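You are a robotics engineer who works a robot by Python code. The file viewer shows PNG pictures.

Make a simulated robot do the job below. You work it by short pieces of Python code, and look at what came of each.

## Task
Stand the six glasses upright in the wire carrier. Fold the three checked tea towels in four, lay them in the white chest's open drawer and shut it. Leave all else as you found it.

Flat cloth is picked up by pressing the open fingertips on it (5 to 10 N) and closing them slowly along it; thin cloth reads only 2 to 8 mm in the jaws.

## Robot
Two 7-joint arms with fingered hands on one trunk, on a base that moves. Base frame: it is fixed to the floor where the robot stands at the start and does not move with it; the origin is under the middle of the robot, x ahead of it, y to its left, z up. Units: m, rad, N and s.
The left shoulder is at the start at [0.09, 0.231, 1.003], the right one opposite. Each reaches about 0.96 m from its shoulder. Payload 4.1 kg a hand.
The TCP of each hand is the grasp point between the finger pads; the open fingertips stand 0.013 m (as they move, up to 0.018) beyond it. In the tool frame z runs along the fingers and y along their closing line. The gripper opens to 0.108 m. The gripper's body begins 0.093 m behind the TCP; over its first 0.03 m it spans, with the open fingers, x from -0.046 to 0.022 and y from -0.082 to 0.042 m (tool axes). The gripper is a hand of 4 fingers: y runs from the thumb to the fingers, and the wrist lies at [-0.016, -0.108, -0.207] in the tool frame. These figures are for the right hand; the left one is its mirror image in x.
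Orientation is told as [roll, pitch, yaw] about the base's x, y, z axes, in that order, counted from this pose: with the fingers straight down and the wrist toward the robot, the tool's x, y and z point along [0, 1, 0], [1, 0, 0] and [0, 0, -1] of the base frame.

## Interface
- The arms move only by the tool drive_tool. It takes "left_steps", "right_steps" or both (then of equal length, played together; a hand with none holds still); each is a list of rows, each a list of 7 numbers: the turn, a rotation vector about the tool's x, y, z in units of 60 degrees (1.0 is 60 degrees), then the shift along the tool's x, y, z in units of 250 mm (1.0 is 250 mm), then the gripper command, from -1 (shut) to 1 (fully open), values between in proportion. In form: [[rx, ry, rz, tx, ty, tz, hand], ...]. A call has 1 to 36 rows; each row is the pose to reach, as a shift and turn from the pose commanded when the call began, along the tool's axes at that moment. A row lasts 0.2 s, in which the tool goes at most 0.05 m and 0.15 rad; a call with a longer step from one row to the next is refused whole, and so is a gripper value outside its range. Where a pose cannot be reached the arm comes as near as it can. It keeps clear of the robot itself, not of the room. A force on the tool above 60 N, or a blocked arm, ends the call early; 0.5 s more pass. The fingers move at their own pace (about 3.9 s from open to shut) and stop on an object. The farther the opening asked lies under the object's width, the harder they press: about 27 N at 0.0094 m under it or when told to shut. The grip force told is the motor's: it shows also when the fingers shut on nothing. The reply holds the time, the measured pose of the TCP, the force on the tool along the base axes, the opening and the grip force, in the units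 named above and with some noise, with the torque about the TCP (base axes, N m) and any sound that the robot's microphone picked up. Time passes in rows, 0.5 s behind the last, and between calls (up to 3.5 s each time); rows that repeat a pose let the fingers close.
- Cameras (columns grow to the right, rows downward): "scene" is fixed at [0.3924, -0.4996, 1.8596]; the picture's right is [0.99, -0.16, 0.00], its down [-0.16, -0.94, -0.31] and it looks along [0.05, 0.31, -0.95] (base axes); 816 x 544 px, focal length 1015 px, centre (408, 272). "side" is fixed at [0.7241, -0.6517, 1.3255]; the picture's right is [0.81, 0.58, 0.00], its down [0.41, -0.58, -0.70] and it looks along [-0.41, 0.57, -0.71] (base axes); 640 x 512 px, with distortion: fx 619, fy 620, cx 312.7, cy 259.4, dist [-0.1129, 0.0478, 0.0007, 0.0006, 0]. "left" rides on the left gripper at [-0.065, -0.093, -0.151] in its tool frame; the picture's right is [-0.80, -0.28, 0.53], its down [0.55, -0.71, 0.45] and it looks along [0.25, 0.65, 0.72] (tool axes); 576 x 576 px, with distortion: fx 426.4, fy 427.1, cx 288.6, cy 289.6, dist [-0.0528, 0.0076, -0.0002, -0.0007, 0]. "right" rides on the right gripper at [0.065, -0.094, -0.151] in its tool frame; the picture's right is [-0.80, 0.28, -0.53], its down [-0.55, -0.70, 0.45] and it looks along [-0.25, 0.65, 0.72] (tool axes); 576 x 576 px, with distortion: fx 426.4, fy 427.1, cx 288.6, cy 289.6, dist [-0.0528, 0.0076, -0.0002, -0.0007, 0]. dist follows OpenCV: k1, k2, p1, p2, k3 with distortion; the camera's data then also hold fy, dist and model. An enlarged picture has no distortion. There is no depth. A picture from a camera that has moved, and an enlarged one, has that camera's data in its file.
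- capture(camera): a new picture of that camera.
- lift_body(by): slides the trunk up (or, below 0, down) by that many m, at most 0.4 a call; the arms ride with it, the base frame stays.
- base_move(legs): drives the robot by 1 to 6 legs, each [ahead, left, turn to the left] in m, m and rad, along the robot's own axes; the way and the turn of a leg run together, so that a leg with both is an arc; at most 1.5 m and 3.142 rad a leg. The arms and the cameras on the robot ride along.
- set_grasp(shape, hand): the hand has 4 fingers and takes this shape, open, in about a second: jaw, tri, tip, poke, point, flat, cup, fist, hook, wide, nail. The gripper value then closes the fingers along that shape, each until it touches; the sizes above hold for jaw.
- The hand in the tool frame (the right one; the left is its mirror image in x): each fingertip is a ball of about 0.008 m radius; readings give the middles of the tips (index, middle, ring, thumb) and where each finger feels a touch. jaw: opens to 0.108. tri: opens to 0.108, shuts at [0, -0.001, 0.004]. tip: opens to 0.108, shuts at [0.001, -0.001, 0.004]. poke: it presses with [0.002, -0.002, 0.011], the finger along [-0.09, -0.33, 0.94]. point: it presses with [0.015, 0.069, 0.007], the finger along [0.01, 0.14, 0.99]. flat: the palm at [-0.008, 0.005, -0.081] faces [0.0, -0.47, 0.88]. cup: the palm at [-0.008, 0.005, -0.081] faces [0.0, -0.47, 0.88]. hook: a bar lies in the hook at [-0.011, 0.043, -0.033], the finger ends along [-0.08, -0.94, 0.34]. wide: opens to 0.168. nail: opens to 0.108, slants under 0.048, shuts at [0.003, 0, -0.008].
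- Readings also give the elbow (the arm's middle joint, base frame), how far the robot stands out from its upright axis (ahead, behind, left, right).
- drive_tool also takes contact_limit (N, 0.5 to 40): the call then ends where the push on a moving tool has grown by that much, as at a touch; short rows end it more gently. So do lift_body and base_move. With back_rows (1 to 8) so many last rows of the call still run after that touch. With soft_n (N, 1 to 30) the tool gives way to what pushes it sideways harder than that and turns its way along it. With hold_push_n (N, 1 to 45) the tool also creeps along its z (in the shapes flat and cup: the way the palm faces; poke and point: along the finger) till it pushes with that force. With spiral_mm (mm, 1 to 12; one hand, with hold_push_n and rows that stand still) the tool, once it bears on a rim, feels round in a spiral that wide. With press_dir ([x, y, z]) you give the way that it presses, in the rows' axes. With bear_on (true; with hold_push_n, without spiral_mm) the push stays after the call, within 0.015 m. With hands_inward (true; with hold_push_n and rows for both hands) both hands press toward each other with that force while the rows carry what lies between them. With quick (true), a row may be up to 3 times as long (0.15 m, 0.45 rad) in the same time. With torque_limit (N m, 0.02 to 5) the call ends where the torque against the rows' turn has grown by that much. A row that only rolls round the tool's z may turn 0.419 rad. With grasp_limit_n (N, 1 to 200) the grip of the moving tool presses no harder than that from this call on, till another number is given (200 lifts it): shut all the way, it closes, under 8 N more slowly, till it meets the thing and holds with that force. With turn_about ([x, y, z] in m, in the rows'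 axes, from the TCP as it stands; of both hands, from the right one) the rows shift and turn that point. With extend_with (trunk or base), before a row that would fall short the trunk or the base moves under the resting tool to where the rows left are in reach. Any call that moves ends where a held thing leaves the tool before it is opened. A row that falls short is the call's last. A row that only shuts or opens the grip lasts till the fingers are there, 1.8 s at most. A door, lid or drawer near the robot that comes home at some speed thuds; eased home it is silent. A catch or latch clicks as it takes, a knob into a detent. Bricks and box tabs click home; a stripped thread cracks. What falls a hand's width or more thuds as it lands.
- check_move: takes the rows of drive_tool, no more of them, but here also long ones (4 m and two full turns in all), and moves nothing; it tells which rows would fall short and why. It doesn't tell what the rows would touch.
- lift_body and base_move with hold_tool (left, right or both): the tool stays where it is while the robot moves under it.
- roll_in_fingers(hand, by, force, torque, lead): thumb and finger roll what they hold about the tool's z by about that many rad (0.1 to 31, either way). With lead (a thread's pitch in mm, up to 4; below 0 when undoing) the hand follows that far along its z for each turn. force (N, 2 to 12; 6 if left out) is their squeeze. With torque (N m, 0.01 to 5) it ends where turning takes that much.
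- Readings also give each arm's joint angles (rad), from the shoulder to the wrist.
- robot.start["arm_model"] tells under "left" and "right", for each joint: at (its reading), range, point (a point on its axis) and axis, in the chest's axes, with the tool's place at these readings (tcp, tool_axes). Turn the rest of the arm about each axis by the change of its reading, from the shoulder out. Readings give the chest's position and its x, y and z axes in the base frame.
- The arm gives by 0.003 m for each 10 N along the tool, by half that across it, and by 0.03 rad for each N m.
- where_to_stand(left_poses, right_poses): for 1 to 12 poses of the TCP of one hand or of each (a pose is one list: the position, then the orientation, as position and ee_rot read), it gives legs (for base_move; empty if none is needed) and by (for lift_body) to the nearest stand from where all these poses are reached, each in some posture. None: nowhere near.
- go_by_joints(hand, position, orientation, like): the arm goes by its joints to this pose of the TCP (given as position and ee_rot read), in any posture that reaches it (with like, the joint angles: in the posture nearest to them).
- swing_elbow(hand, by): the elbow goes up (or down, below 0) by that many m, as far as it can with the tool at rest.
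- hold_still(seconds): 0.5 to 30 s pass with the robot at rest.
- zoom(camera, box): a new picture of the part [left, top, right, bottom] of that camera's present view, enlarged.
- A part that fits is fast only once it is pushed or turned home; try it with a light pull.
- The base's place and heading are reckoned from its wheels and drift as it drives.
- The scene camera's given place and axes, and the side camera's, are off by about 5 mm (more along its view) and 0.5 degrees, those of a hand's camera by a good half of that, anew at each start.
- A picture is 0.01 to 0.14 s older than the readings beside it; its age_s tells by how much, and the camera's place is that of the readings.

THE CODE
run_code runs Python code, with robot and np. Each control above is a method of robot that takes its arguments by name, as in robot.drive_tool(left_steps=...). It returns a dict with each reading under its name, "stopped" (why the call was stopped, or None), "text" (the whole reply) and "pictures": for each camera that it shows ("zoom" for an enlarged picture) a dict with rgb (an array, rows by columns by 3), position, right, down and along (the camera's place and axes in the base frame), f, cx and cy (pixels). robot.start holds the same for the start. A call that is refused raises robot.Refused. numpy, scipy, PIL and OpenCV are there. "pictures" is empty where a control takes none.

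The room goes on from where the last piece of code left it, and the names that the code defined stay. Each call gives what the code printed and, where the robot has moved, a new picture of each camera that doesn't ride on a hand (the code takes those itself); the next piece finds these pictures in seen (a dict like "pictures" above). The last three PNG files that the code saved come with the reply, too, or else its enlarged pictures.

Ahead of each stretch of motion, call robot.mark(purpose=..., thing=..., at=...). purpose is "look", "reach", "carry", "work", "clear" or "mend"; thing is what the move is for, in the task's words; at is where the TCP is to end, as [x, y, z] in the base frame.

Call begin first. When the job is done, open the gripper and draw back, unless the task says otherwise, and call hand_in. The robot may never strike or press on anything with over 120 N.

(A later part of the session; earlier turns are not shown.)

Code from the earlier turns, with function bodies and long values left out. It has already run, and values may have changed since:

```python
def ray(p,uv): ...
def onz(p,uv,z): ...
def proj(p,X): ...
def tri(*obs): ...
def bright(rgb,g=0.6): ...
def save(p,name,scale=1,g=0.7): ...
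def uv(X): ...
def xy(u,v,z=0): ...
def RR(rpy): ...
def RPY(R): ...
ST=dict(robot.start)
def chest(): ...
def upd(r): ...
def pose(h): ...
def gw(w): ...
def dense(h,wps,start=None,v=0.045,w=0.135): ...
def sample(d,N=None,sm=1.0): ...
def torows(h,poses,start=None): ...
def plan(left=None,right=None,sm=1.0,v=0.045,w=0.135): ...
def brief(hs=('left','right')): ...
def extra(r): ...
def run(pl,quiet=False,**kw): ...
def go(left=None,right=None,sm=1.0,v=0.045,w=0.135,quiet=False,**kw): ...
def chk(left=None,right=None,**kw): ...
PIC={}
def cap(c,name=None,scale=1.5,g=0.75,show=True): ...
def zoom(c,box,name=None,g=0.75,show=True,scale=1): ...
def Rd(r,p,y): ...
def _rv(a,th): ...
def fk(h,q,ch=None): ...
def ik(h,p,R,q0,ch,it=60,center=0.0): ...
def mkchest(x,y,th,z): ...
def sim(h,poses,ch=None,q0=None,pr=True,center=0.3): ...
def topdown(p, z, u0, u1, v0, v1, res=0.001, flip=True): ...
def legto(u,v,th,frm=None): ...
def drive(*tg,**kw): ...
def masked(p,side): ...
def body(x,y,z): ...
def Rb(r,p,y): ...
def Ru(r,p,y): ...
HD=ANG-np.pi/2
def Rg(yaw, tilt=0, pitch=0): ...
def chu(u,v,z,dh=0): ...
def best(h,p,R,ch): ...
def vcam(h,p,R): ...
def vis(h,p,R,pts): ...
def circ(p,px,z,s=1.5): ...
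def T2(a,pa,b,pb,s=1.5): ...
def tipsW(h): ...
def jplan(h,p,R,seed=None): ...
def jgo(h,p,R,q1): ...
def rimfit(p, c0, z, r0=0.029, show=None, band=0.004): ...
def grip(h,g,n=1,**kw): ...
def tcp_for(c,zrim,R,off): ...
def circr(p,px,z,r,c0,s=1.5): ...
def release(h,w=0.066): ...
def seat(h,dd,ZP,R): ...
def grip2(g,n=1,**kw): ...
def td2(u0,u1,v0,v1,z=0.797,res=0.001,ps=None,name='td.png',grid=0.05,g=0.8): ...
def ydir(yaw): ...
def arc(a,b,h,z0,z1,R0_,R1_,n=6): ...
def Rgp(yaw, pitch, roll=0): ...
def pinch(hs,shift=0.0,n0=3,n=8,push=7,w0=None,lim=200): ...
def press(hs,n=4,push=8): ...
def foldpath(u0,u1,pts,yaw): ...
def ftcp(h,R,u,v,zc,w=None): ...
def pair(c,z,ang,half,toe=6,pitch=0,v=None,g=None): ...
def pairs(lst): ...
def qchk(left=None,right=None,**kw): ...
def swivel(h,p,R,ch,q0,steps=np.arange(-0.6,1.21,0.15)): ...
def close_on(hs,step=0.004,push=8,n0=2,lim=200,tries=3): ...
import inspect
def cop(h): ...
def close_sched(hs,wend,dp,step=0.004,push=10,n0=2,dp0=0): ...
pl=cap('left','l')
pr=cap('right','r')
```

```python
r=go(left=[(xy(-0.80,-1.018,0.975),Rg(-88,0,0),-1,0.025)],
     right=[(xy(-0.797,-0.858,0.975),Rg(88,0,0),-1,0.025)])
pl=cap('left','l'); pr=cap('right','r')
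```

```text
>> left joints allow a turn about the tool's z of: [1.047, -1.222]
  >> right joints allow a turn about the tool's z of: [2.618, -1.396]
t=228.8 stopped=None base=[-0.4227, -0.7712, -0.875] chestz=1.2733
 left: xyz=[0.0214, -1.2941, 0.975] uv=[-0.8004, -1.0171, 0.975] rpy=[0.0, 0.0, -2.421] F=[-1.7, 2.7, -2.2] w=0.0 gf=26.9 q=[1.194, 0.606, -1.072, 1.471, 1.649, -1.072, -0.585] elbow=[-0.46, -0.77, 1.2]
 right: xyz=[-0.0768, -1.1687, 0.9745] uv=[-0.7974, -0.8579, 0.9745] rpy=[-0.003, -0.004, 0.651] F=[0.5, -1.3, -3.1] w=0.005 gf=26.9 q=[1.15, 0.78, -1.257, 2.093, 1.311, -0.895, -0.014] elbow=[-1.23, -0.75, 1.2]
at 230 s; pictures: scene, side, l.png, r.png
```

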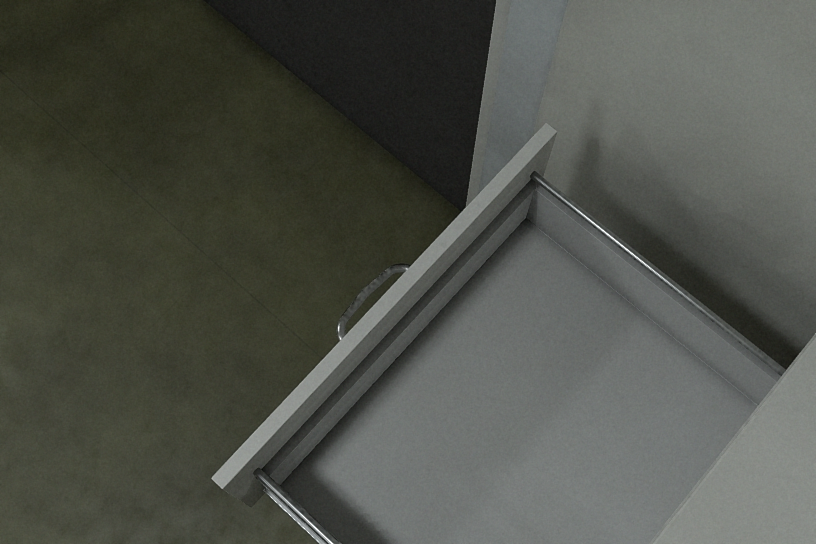

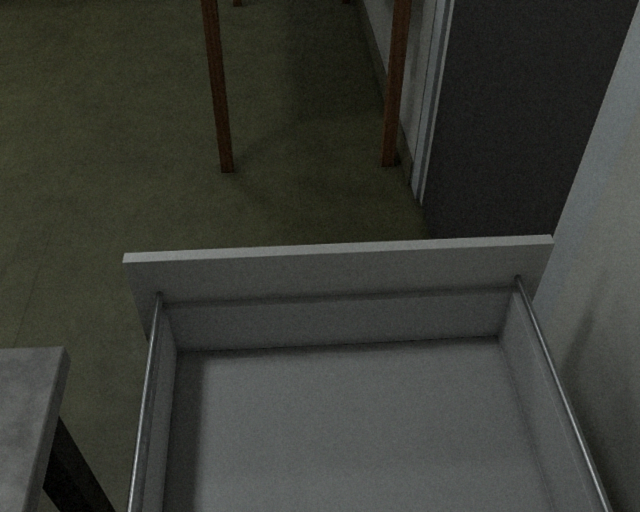

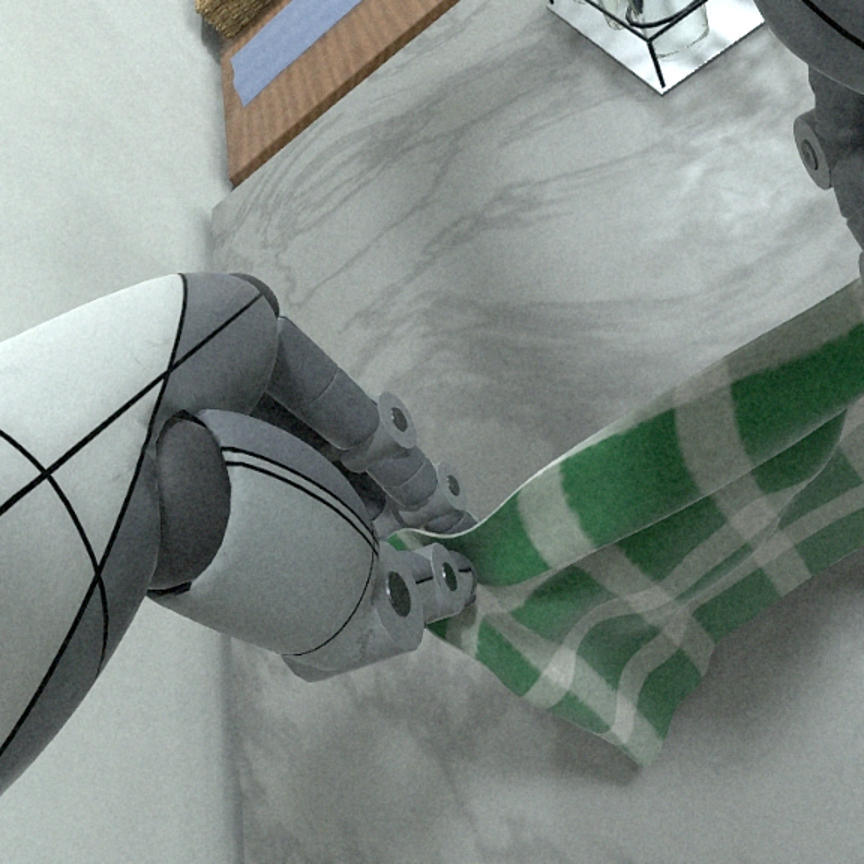

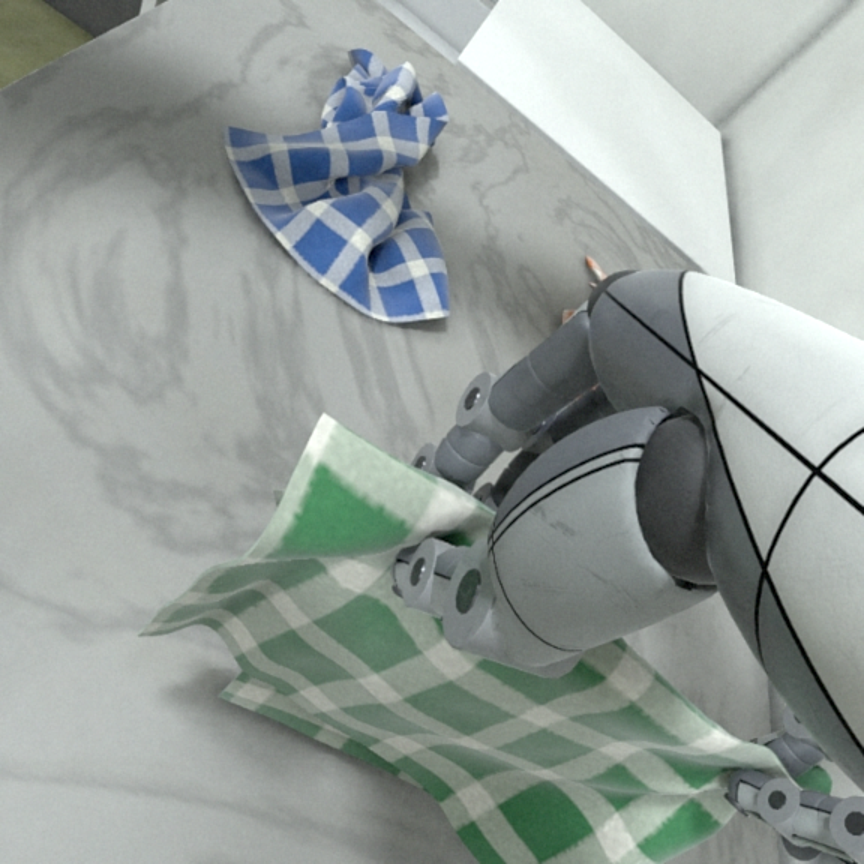

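```python
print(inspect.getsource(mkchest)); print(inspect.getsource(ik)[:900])
print(onz(seen['side'],(227,170),0) if False else '', uv(onz(seen['side'],np.array([227,170.]),0.0)), uv(onz(seen['side'],np.array([388,165.]),0.0)))
ch0=chest()
def line(p0,p1,R,n=6): return [(xy(*(np.array(p0)+(np.array(p1)-np.array(p0))*t)),R) for t in np.linspace(0,1,n)]
# raise at the table
sL=sim('left',line((-0.80,-1.017,0.975),(-0.80,-1.017,1.05),Rg(-88)),center=0)
sR=sim('right',line((-0.797,-0.858,0.975),(-0.797,-0.858,1.05),Rg(88)),center=0)
for ub,vb,zc in [(0.0,-0.015,1.03),(0.0,-0.015,1.08),(0.04,-0.015,1.05),(-0.05,-0.03,1.05)]:
    print(ub,vb,zc)
    ch=chu(ub,vb,zc)
    a=sim('left',line((ub+0.015,vb-0.687,zc-0.223),(0.03,-0.70,0.77),Rg(-88))+line((0.03,-0.70,0.77),(0.17,-0.70,0.612),Rg(-88)),ch=ch,q0=sL[-1][0],center=0)
    b=sim('right',line((ub+0.018,vb-0.528,zc-0.223),(0.03,-0.54,0.77),Rg(88))+line((0.03,-0.54,0.77),(0.17,-0.54,0.612),Rg(88)),ch=ch,q0=sR[-1][0],center=0)
    print('  R elbow',[uv(o[3][3]).round(2).tolist() for o in b[::4]],'R wrist',uv(b[-1][3][5]).round(2))
```

```text
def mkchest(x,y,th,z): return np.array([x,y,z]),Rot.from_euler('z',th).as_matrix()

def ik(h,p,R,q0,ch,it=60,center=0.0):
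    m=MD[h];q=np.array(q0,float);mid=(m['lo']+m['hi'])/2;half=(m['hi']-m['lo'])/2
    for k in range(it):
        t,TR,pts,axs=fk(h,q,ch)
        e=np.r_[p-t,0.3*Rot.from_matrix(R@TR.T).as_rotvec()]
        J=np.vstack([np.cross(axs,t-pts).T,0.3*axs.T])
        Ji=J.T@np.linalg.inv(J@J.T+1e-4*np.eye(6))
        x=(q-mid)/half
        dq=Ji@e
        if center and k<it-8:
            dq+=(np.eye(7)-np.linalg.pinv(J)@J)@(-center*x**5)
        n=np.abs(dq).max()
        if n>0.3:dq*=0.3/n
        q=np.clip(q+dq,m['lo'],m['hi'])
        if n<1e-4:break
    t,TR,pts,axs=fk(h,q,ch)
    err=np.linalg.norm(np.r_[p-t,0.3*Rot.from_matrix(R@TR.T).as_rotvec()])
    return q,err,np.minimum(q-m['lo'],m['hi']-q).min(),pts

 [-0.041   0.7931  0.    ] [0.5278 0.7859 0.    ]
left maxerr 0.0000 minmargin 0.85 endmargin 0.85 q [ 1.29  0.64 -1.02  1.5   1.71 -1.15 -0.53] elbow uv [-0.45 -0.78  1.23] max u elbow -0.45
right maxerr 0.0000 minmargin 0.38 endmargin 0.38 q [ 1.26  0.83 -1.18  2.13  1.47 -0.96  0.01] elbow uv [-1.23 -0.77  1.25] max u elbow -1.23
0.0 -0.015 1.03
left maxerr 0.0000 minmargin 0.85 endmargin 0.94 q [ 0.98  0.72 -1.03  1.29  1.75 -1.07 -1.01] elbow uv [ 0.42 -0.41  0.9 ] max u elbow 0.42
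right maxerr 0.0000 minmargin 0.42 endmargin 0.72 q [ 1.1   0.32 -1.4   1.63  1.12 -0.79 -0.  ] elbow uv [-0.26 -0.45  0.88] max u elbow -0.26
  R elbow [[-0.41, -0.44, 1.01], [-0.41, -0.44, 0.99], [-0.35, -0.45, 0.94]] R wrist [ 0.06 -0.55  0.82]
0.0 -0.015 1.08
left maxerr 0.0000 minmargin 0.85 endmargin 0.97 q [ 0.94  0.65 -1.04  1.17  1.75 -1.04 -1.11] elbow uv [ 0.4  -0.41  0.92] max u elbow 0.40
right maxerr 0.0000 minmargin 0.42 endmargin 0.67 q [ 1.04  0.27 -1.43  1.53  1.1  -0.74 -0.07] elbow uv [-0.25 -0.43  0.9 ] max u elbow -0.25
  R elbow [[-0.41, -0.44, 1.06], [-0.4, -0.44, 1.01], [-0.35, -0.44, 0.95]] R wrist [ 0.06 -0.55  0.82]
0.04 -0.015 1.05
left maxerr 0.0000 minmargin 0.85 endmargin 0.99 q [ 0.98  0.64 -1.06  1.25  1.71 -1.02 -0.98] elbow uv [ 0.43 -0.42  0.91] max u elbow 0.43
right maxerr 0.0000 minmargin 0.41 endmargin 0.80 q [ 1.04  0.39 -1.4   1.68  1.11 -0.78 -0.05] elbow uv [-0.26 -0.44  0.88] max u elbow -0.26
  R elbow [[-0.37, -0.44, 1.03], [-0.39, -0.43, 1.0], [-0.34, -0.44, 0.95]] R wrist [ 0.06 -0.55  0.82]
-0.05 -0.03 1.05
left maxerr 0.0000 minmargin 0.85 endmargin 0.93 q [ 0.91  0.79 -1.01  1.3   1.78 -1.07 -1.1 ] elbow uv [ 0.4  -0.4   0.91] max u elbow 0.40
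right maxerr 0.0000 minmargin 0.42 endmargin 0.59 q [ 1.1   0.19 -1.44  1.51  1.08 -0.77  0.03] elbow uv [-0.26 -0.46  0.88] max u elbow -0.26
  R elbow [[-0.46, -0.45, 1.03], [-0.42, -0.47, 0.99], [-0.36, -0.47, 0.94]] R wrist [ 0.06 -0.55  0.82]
at 230 s; pictures: none, as the robot has not moved
```

```python
robot.mark(purpose='carry',thing='green checked tea towel',at=list(map(float,xy(0.17,-0.69,0.615))))
r=go(left=[(xy(-0.80,-1.017,1.045),Rg(-88,0,0),-1,0.035)],
     right=[(xy(-0.797,-0.858,1.045),Rg(88,0,0),-1,0.035)],quiet=True)
print(r['stopped'])
r=drive((0.0,-0.015,HD))
pl=cap('left','l'); pr=cap('right','r')
```

```text
>> left joints allow a turn about the tool's z of: [1.222, -1.222]
  >> right joints allow a turn about the tool's z of: [2.618, -1.396]
None
legs [[-0.311, 0.817, -0.013]]
t=237.1 stopped=None base=[0.0187, -0.0098, -0.896] chestz=1.2732
 left: xyz=[0.4487, -0.5396, 1.045] uv=[0.0073, -0.7017, 1.045] rpy=[-0.002, 0.0, -2.449] F=[-1.3, 2.0, -1.0] w=0.0 gf=26.9 q=[1.285, 0.651, -1.037, 1.508, 1.723, -1.141, -0.539] elbow=[0.36, -0.47, 1.24]
 right: xyz=[0.3528, -0.4124, 1.0448] uv=[0.0133, -0.5426, 1.0448] rpy=[0.004, 0.003, 0.627] F=[1.6, -1.2, 0.1] w=0.005 gf=27.0 q=[1.267, 0.824, -1.19, 2.135, 1.452, -0.953, 0.024] elbow=[-0.42, -0.44, 1.25]
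base uv [ 0.0083 -0.0194] rel heading -90.48286350567828
at 238 s; pictures: scene, side, l.png, r.png
```

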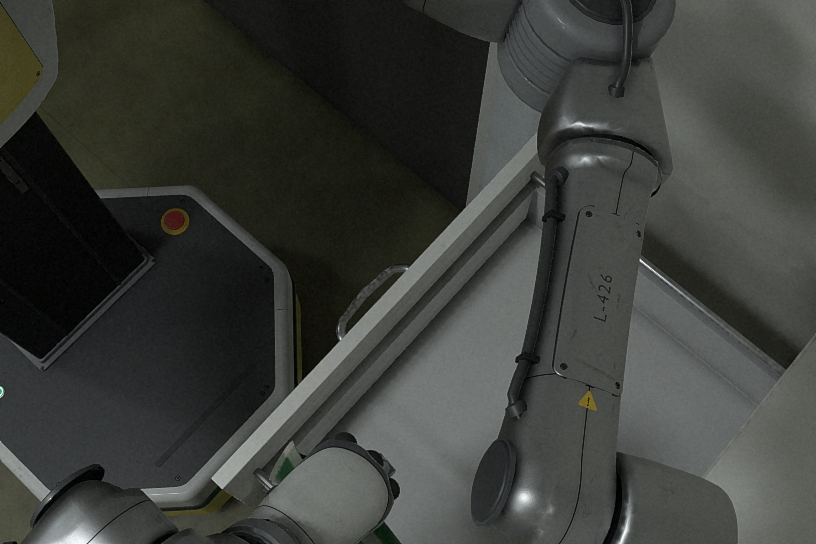

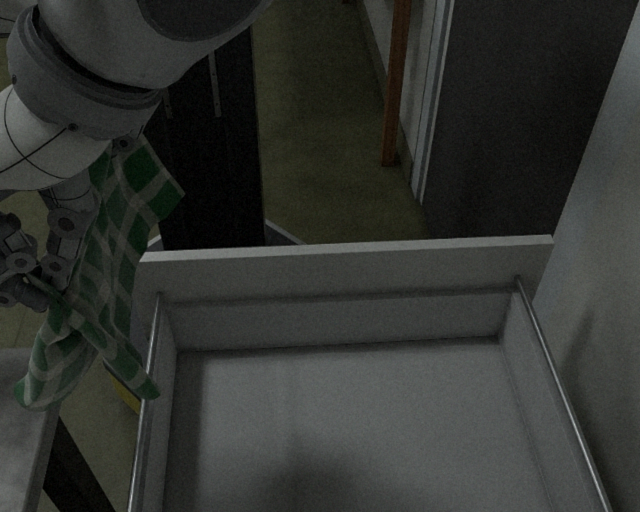

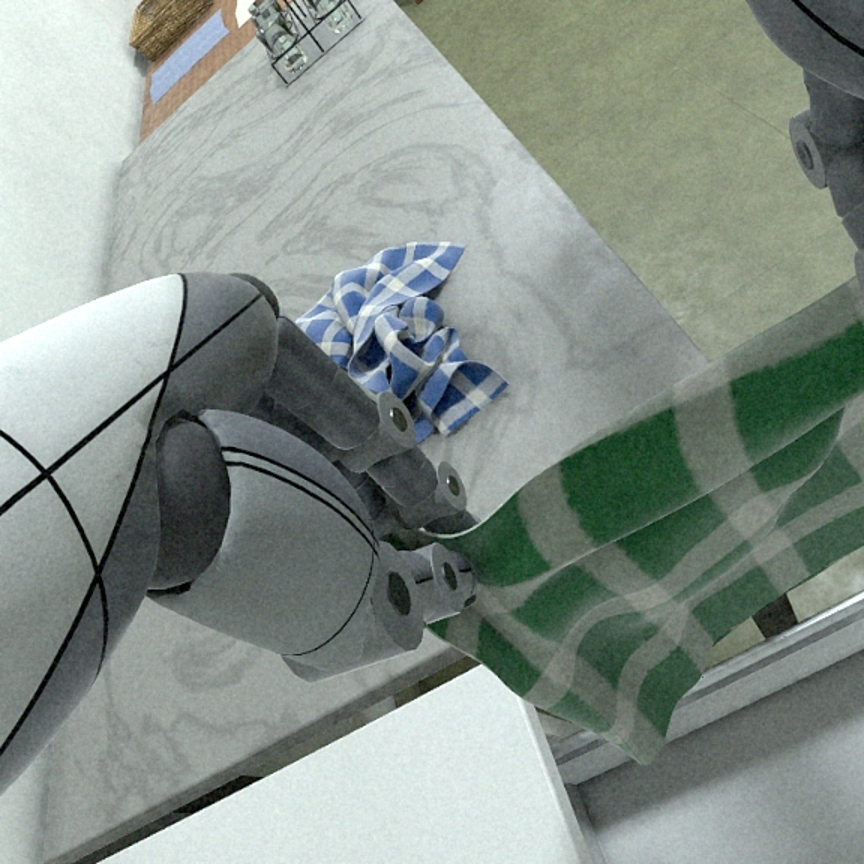

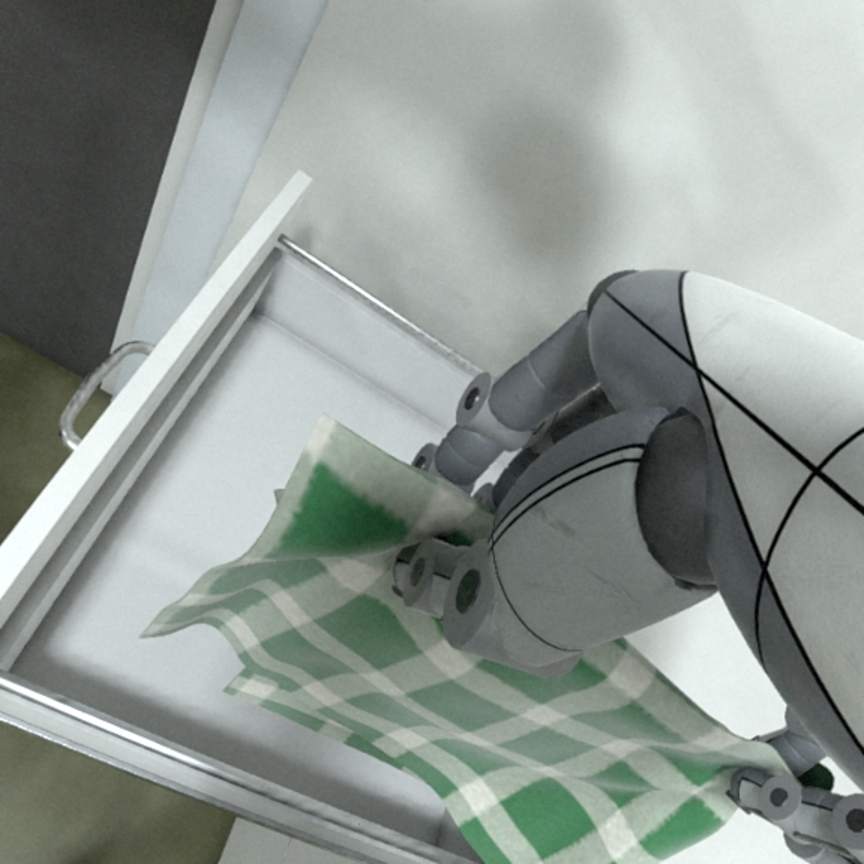

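```python
for nm,p,px,z in [('panel outer far',pr,(302,171),0.771),('panel inner far',pr,(313,179),0.771),('rail far root',pr,(280,238),0.71),('floor corner far',pr,(252,313),0.598),('rail near',pr,(5,680),0.71),('rail near2',pr,(300,810),0.71),('floor near',pr,(25,655),0.598),('chest corner',pl,(484,664),0.79),('chest edge',pl,(522,692),0.79),('chest edge2',pl,(590,862),0.79),('table edge',pl,(450,645),0.80),('table front',pl,(705,360),0.80)]:
    print(nm,uv(onz(p,np.array(px)/1.5,z)).round(3))
sd=seen['side'];sc_=seen['scene']
for nm,p,px,z in [('panel inner far',sc_,(557,133),0.771),('panel outer far',sc_,(548,124),0.771),('rail root',sc_,(535,177),0.71),('floor corner',sc_,(527,219),0.598),('chest edge',sc_,(790,368),0.79),('chest edge',sc_,(706,476),0.79),('side floor L',sd,(178,352),0.598),('side floor R',sd,(498,337),0.598),('rail L',sd,(160,297),0.71),('rail R',sd,(519,279),0.71)]:
    print(nm,uv(onz(p,np.array(px,float),z)).round(3))
PIC['blue_from_left']=pl
zoom('side',[0,100,260,440],'z1',3)
```

```text
panel outer far [ 0.514 -0.408  0.771]
panel inner far [ 0.514 -0.422  0.771]
rail far root [ 0.476 -0.424  0.71 ]
floor corner far [ 0.463 -0.437  0.598]
rail near [-0.007 -0.441  0.71 ]
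rail near2 [-0.013 -0.655  0.71 ]
floor near [ 0.03  -0.437  0.598]
chest corner [-0.063 -0.806  0.79 ]
chest edge [-0.034 -0.787  0.79 ]
chest edge2 [ 0.068 -0.785  0.79 ]
table edge [-0.083 -0.822  0.8  ]
table front [-0.172 -0.568  0.8  ]
panel inner far [ 0.505 -0.415  0.771]
panel outer far [ 0.507 -0.4    0.771]
rail root [ 0.469 -0.42   0.71 ]
floor corner [ 0.461 -0.43   0.598]
chest edge [ 0.444 -0.782  0.79 ]
chest edge [ 0.291 -0.782  0.79 ]
side floor L [-0.011 -0.425  0.598]
side floor R [ 0.459 -0.428  0.598]
rail L [-0.018 -0.417  0.71 ]
rail R [ 0.467 -0.415  0.71 ]
at 238 s; pictures: z1.png
```

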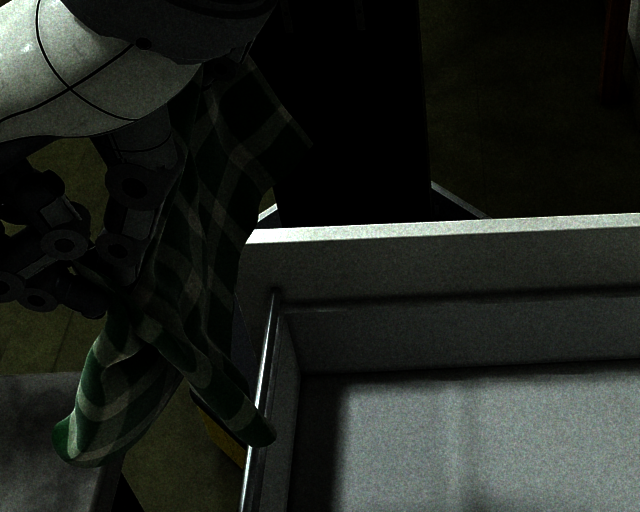

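```python
sd=cap('side','sd',scale=2,g=0.55)
```

```text
(a, pa, b, pb, s=1.5)
at 238 s; pictures: sd.png
```

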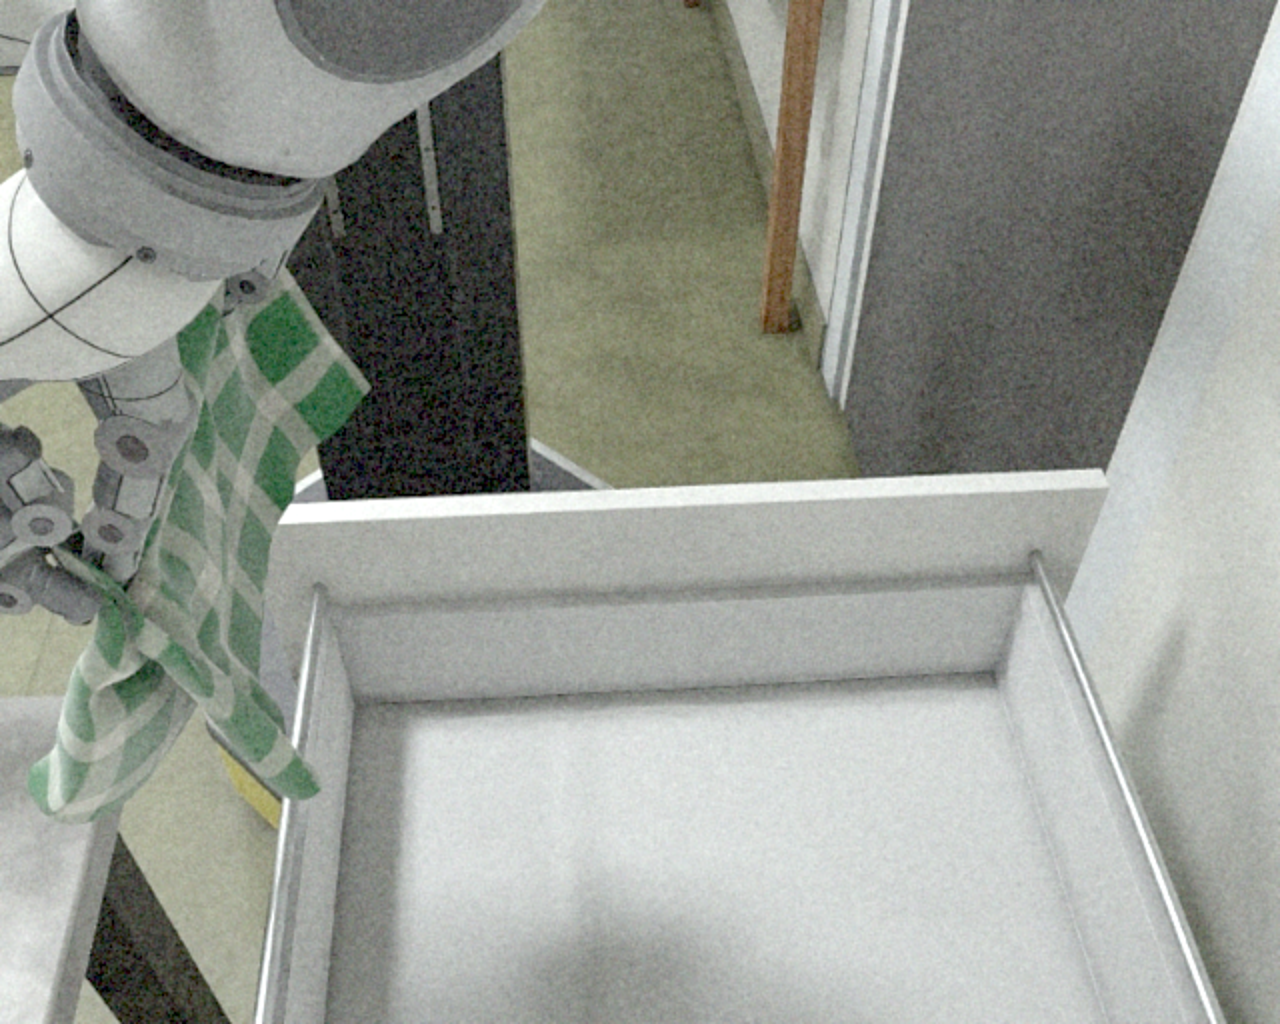

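```python
for a,pa,b,pb in [(sd,(316/2,792/2),pl,(648/1.5,765/1.5)),(sd,(370/2,388/2),pr,(277/1.5,492/1.5))]:
    X,e=tri((a,np.array(pa)),(b,np.array(pb)));print(uv(X).round(3),e)
for t in (10,-10): print(t,uv(Rg(-88,t)[:,2]).round(2),uv(Rg(88,t)[:,2]).round(2))
print('pitch',uv(Rg(-88,0,10)[:,2]).round(2),uv(Rg(88,0,10)[:,2]).round(2))
```

```text
[ 0.052 -0.702  0.918] [0.0039, 0.0039]
[ 0.06  -0.507  0.957] [0.0015, 0.0015]
10 [ 0.01 -0.17 -0.98] [ 0.01  0.17 -0.98]
-10 [-0.01  0.17 -0.98] [-0.01 -0.17 -0.98]
pitch [-0.17 -0.01 -0.98] [ 0.17 -0.01 -0.98]
at 238 s; pictures: none, as the robot has not moved
```

```python
RLd=Rg(-88,10,15);RRd=Rg(88,0,-25)
VL,VR=-0.700,-0.541
ch=chu(0.008,-0.02,1.10)
sL=sim('left',[(xy(0.085,VL,1.045),RLd)],center=0);sR=sim('right',[(xy(0.085,VR,1.045),RRd)],center=0)
a=sim('left',line((0.085,VL,0.872),(0.05,VL,0.745),RLd)+line((0.05,VL,0.745),(0.25,VL,0.612),Rg(-88,10,5)),ch=ch,q0=sL[-1][0],center=0)
b=sim('right',line((0.085,VR,0.872),(0.05,VR,0.745),RRd)+line((0.05,VR,0.745),(0.25,VR,0.612),RRd),ch=ch,q0=sR[-1][0],center=0)
print(uv(a[-1][3][5]).round(2),uv(b[-1][3][5]).round(2))
print(qchk(left=[(xy(0.085,VL,1.045),RLd,-1)],right=[(xy(0.085,VR,1.045),RRd,-1)]))
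```

```text
left maxerr 0.0000 minmargin 0.81 endmargin 0.81 q [ 1.05  0.87 -0.88  1.7   1.79 -0.92 -0.79] elbow uv [ 0.46 -0.42  1.2 ] max u elbow 0.46
right maxerr 0.0000 minmargin 0.67 endmargin 0.67 q [ 1.54  0.46 -1.34  1.84  1.54 -1.29  0.14] elbow uv [-0.26 -0.49  1.3 ] max u elbow -0.26
left maxerr 0.0000 minmargin 0.84 endmargin 1.02 q [ 0.81  0.79 -0.98  1.23  1.84 -0.9  -1.38] elbow uv [ 0.46 -0.37  0.93] max u elbow 0.46
right maxerr 0.0000 minmargin 0.20 endmargin 0.20 q [ 1.27 -0.2  -1.56  0.92  1.35 -1.03 -0.13] elbow uv [-0.05 -0.42  0.96] max u elbow -0.05
[ 0.38 -0.68  0.81] [ 0.24 -0.56  0.85]
(True, '')
at 238 s; pictures: scene, side
```

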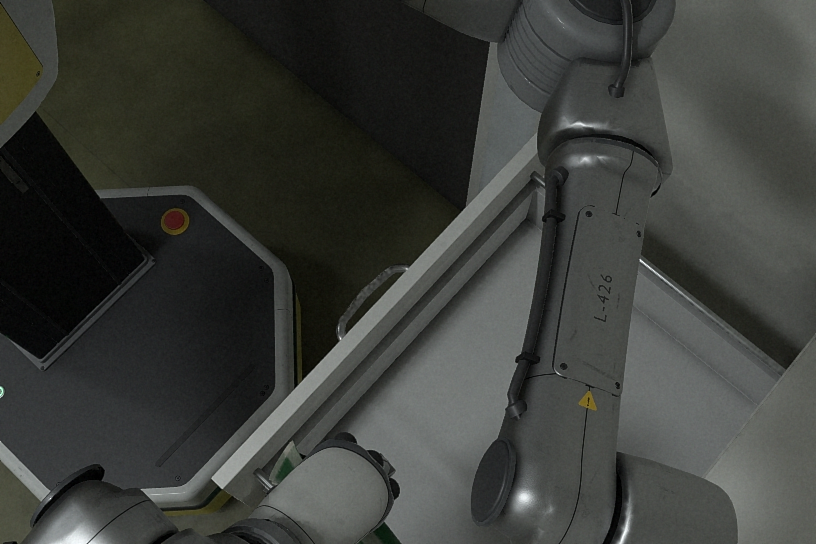

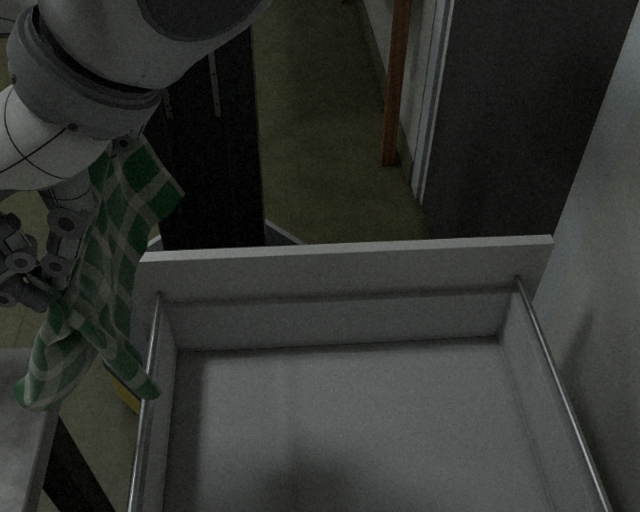

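```python
r=go(left=[(xy(0.085,VL,1.03),RLd,-1,0.03)],right=[(xy(0.085,VR,1.03),RRd,-1,0.03)],quiet=True)
r=upd(robot.lift_body(by=-0.225));extra(r);brief()
sd=cap('side','sd',scale=1.5,g=0.55);pr=cap('right','r')
```

```text
>> left joints allow a turn about the tool's z of: [2.269, -1.047]
  >> right joints allow a turn about the tool's z of: [2.443, -1.047]
t=242.7 stopped=None base=[0.0187, -0.0098, -0.896] chestz=1.0493
 left: xyz=[0.508, -0.4874, 0.8057] uv=[0.0863, -0.6987, 0.8057] rpy=[0.18, -0.257, -2.47] F=[-2.4, 2.5, 0.9] w=0.0 gf=26.9 q=[1.023, 0.866, -0.871, 1.703, 1.773, -0.92, -0.798] elbow=[0.46, -0.41, 0.96]
 right: xyz=[0.4082, -0.3653, 0.8056] uv=[0.086, -0.541, 0.8056] rpy=[0.003, 0.438, 0.651] F=[1.6, -1.9, -1.0] w=0.005 gf=26.5 q=[1.529, 0.45, -1.356, 1.84, 1.52, -1.278, 0.143] elbow=[-0.26, -0.49, 1.07]
at 243 s; pictures: scene, side, sd.png, r.png
```

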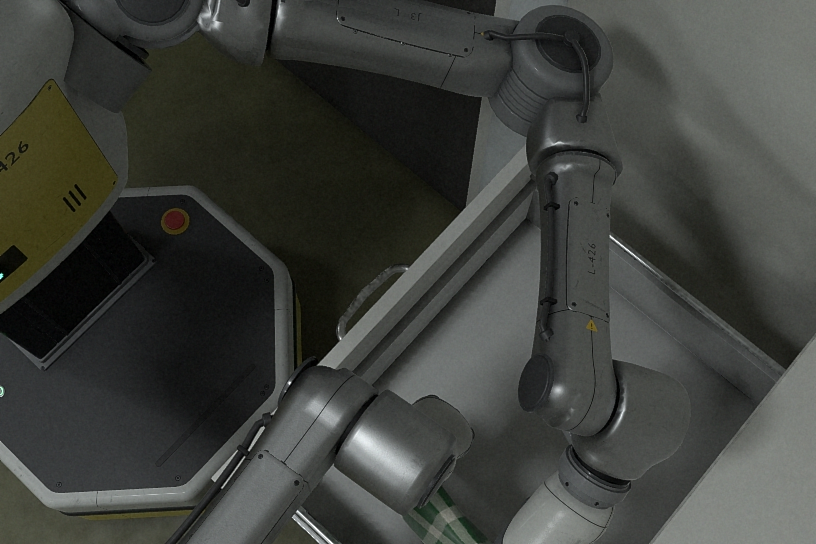

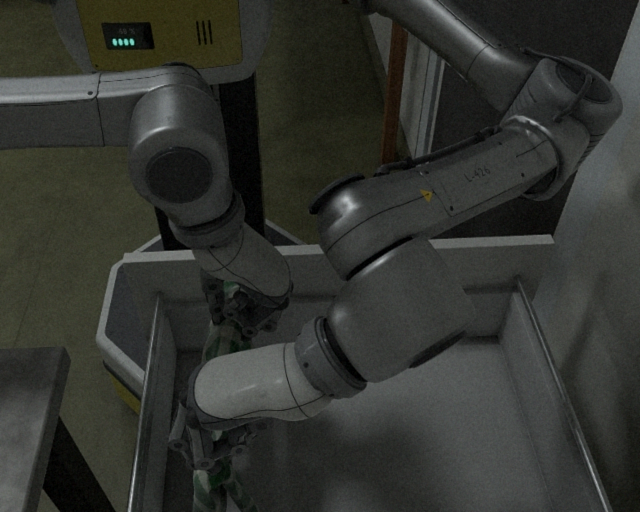

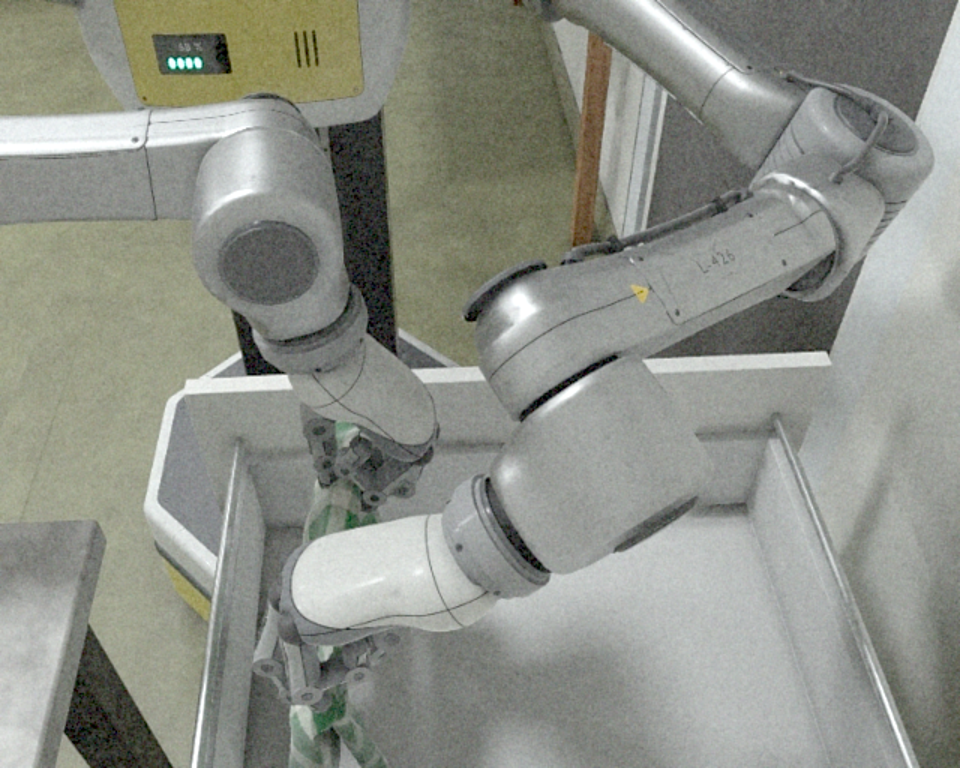

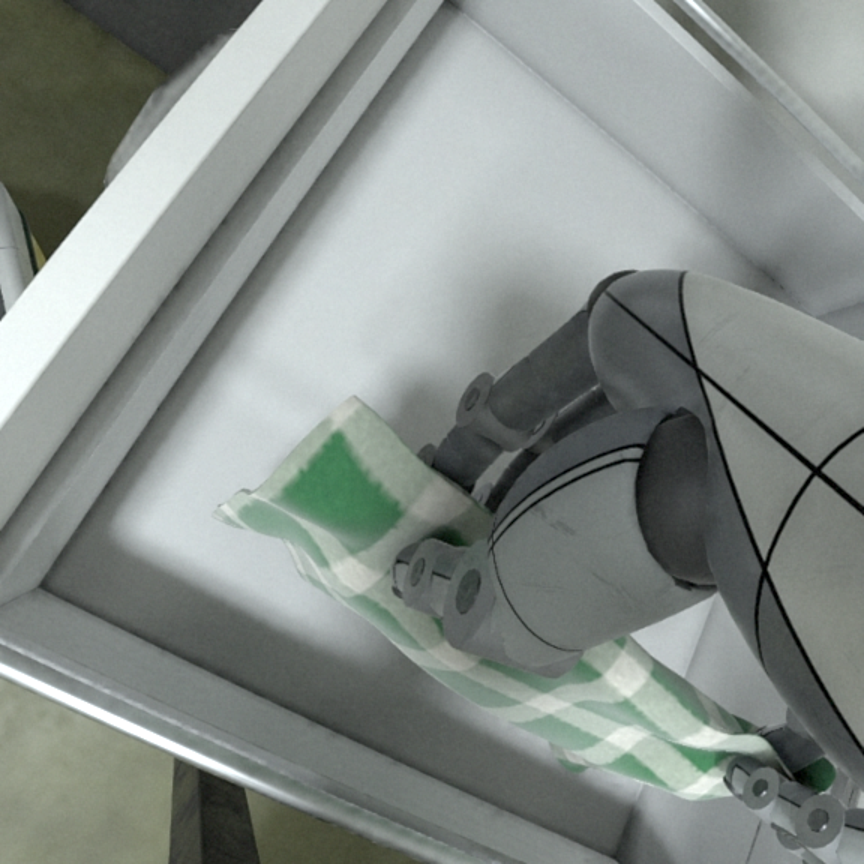

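```python
sc_=seen['scene']
q=ST['left_joint angles'];t,TR,pts,axs=fk('left',np.array(q),chest());print(uv(pts).round(3));print(uv(axs).round(2))
for px in [(690,420),(680,448),(660,465),(628,485),(650,370),(680,385)]:
    print(px,uv(onz(sc_,np.array(px,float),0.97)).round(3))
for px in [(785,290),(615,858),(40,588)]: print(uv(onz(pr,np.array(px)/1.5,0.598)).round(3))
print(uv(tri((sd,np.array([660,522])/1.5),(sc_,np.array([675,425.])))[0]))
```

```text
[[ 0.171 -0.092  1.049]
 [ 0.241 -0.111  1.059]
 [ 0.314 -0.195  1.028]
 [ 0.462 -0.411  0.961]
 [ 0.394 -0.497  0.971]
 [ 0.245 -0.677  0.98 ]
 [ 0.202 -0.684  0.947]]
[[-0.96  0.01 -0.29]
 [-0.25 -0.52  0.82]
 [-0.63  0.73  0.26]
 [-0.28  0.11 -0.96]
 [ 0.8   0.58 -0.16]
 [-0.47  0.77  0.43]
 [ 0.78  0.14  0.61]]
(690, 420) [ 0.27  -0.718  0.97 ]
(680, 448) [ 0.245 -0.726  0.97 ]
(660, 465) [ 0.221 -0.722  0.97 ]
(628, 485) [ 0.189 -0.712  0.97 ]
(650, 370) [ 0.283 -0.665  0.97 ]
(680, 385) [ 0.29  -0.693  0.97 ]
[ 0.467 -0.802  0.598]
[-0.004 -0.839  0.598]
[-0.003 -0.433  0.598]
[ 0.2562 -0.7105  0.9739]
at 243 s; pictures: none, as the robot has not moved
```

```python
def dpath(pts,v=0.02):
    L=[(xy(u,VL,z),Rg(-88,10,pL),-1,v) for u,z,pL,pR in pts];R=[(xy(u,VR,z),Rg(88,0,pR),-1,v) for u,z,pL,pR in pts]
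    return dict(left=L,right=R)
r=go(**dpath([(0.05,0.762,15,-25),(0.05,0.738,15,-25),(0.095,0.722,15,-25),(0.15,0.70,14,-25)]))
sd=cap('side','sd',scale=1.5,g=0.55);pr=cap('right','r');pl=cap('left','l')
```

```text
>> left joints allow a turn about the tool's z of: [2.094, -1.047]
  >> right joints allow a turn about the tool's z of: [2.094, -0.873]
t=245.8 stopped=None base=[0.0187, -0.0098, -0.896] chestz=1.049
 left: xyz=[0.5583, -0.4485, 0.6996] uv=[0.1498, -0.7003, 0.6996] rpy=[0.18, -0.243, -2.47] F=[-3.4, 3.6, -0.4] w=0.0 gf=27.3 q=[0.862, 0.857, -0.853, 1.564, 1.82, -0.92, -1.079] elbow=[0.47, -0.38, 0.92]
 right: xyz=[0.4579, -0.3263, 0.7004] uv=[0.1491, -0.5421, 0.7004] rpy=[-0.004, 0.436, 0.647] F=[1.0, -3.5, -0.9] w=0.005 gf=27.5 q=[1.412, 0.227, -1.456, 1.606, 1.356, -1.194, 0.124] elbow=[-0.19, -0.48, 1.0]
at 246 s; pictures: scene, side, sd.png, r.png, l.png
```

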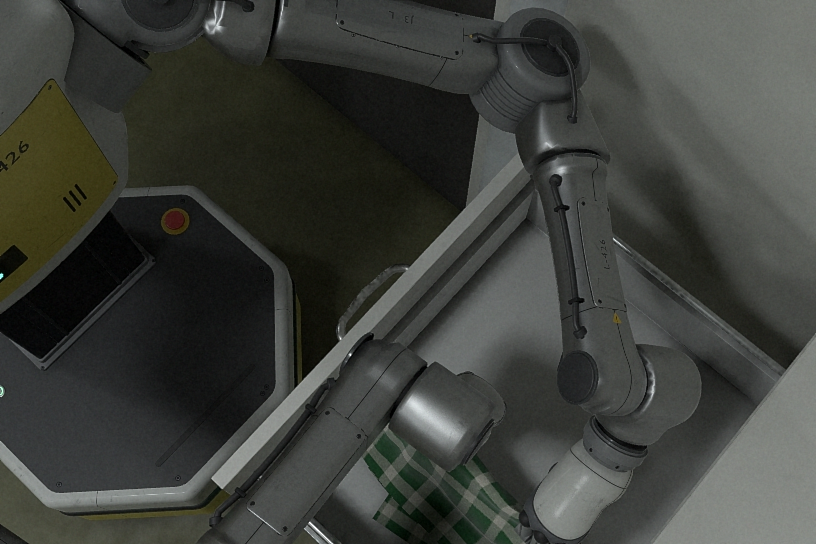

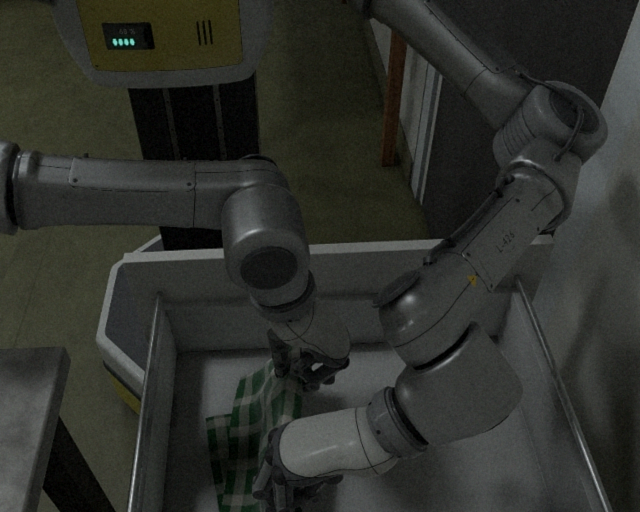

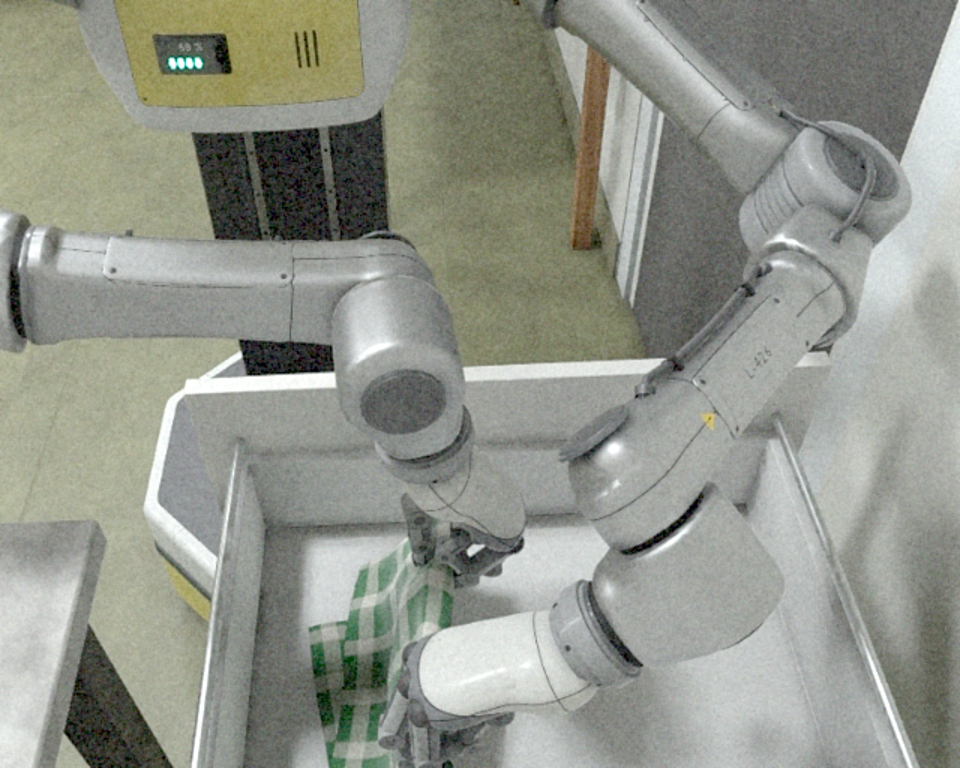

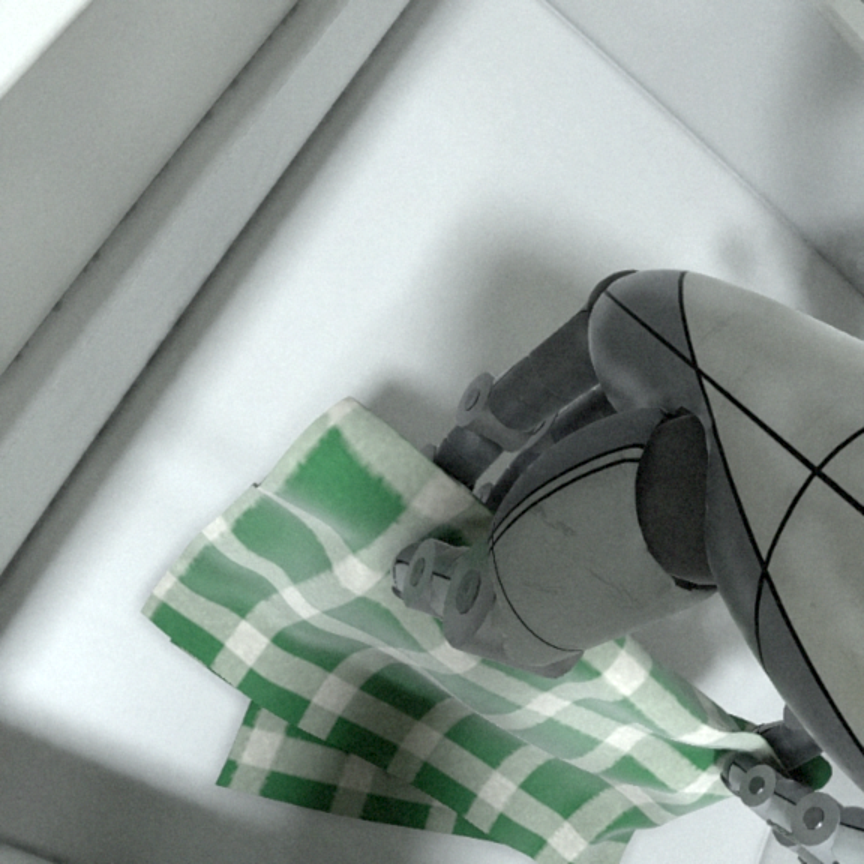

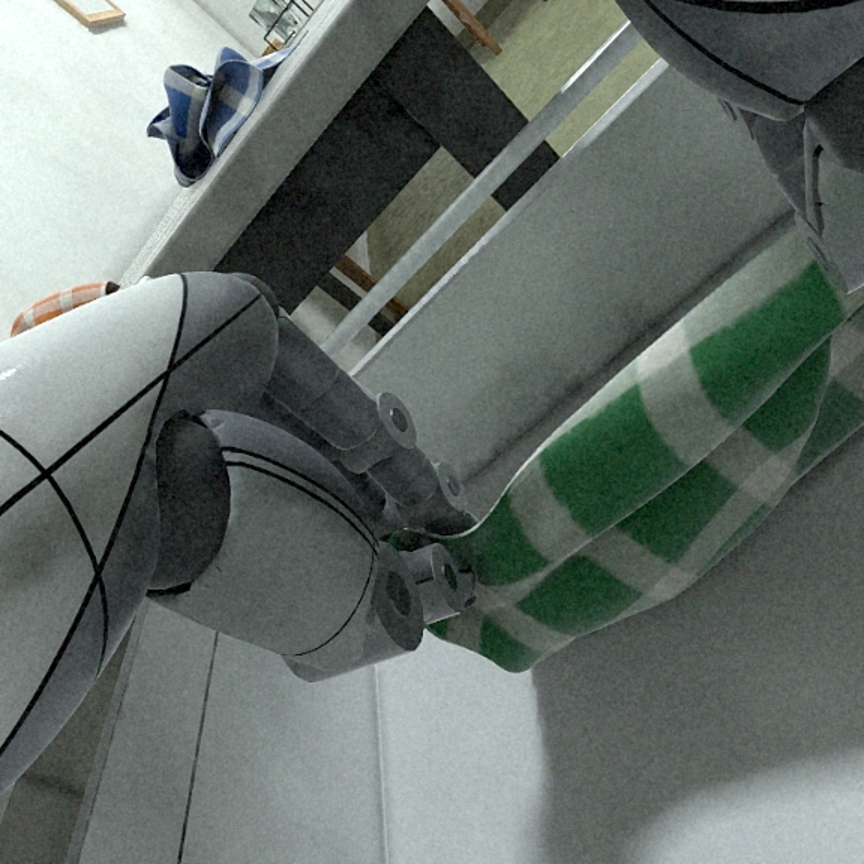

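```python
r=go(**dpath([(0.185,0.668,12,-25),(0.208,0.642,10,-25),(0.218,0.624,9,-25)],v=0.02),quiet=True)
print(r['stopped'],ST['left_elbow'],ST['left_ft_force'],ST['right_ft_force'])
if not r['stopped']:
    robot.mark(purpose='clear',thing='green checked tea towel',at=list(map(float,xy(0.22,VL,0.74))))
    g=gw(0.04)
    r=go(left=[(xy(0.236,VL,0.626),Rg(-88,10,9),g,0.02,7),(xy(0.25,VL,0.66),Rg(-88,10,9),g,0.02),(xy(0.21,VL,0.76),Rg(-88,10,5),g,0.04)],
         right=[(xy(0.236,VR,0.626),Rg(88,0,-25),g,0.02,7),(xy(0.25,VR,0.66),Rg(88,0,-25),g,0.02),(xy(0.21,VR,0.76),Rg(88,0,-15),g,0.04)])
sd=cap('side','sd',scale=1.5,g=0.55);pr=cap('right','r');pl=cap('left','l')
```

```text
>> left joints allow a turn about the tool's z of: [1.571, -0.698]
  >> right joints allow a turn about the tool's z of: [1.396, -0.524]
None [0.599, 0.02, 0.897] [-4.3, 1.6, 4.5] [1.9, -3.0, -1.0]
  >> left joints allow a turn about the tool's z of: [2.094, -1.047]
  >> right joints allow a turn about the tool's z of: [1.92, -0.873]
t=251.5 stopped=None base=[0.0187, -0.0098, -0.896] chestz=1.048
 left: xyz=[0.6046, -0.4115, 0.7578] uv=[0.2091, -0.7008, 0.7578] rpy=[0.176, -0.082, -2.436] F=[1.1, 0.0, -0.9] w=0.0372 gf=0.1 q=[0.962, 1.002, -0.89, 1.66, 1.778, -1.012, -0.932] elbow=[0.5, -0.38, 0.97]
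 right: xyz=[0.5037, -0.2873, 0.7597] uv=[0.2093, -0.5408, 0.7597] rpy=[0.002, 0.26, 0.646] F=[0.8, 1.7, -0.2] w=0.0379 gf=0.1 q=[1.541, 0.222, -1.443, 1.606, 1.449, -1.021, 0.161] elbow=[-0.18, -0.49, 1.04]
at 252 s; pictures: scene, side, sd.png, r.png, l.png
```

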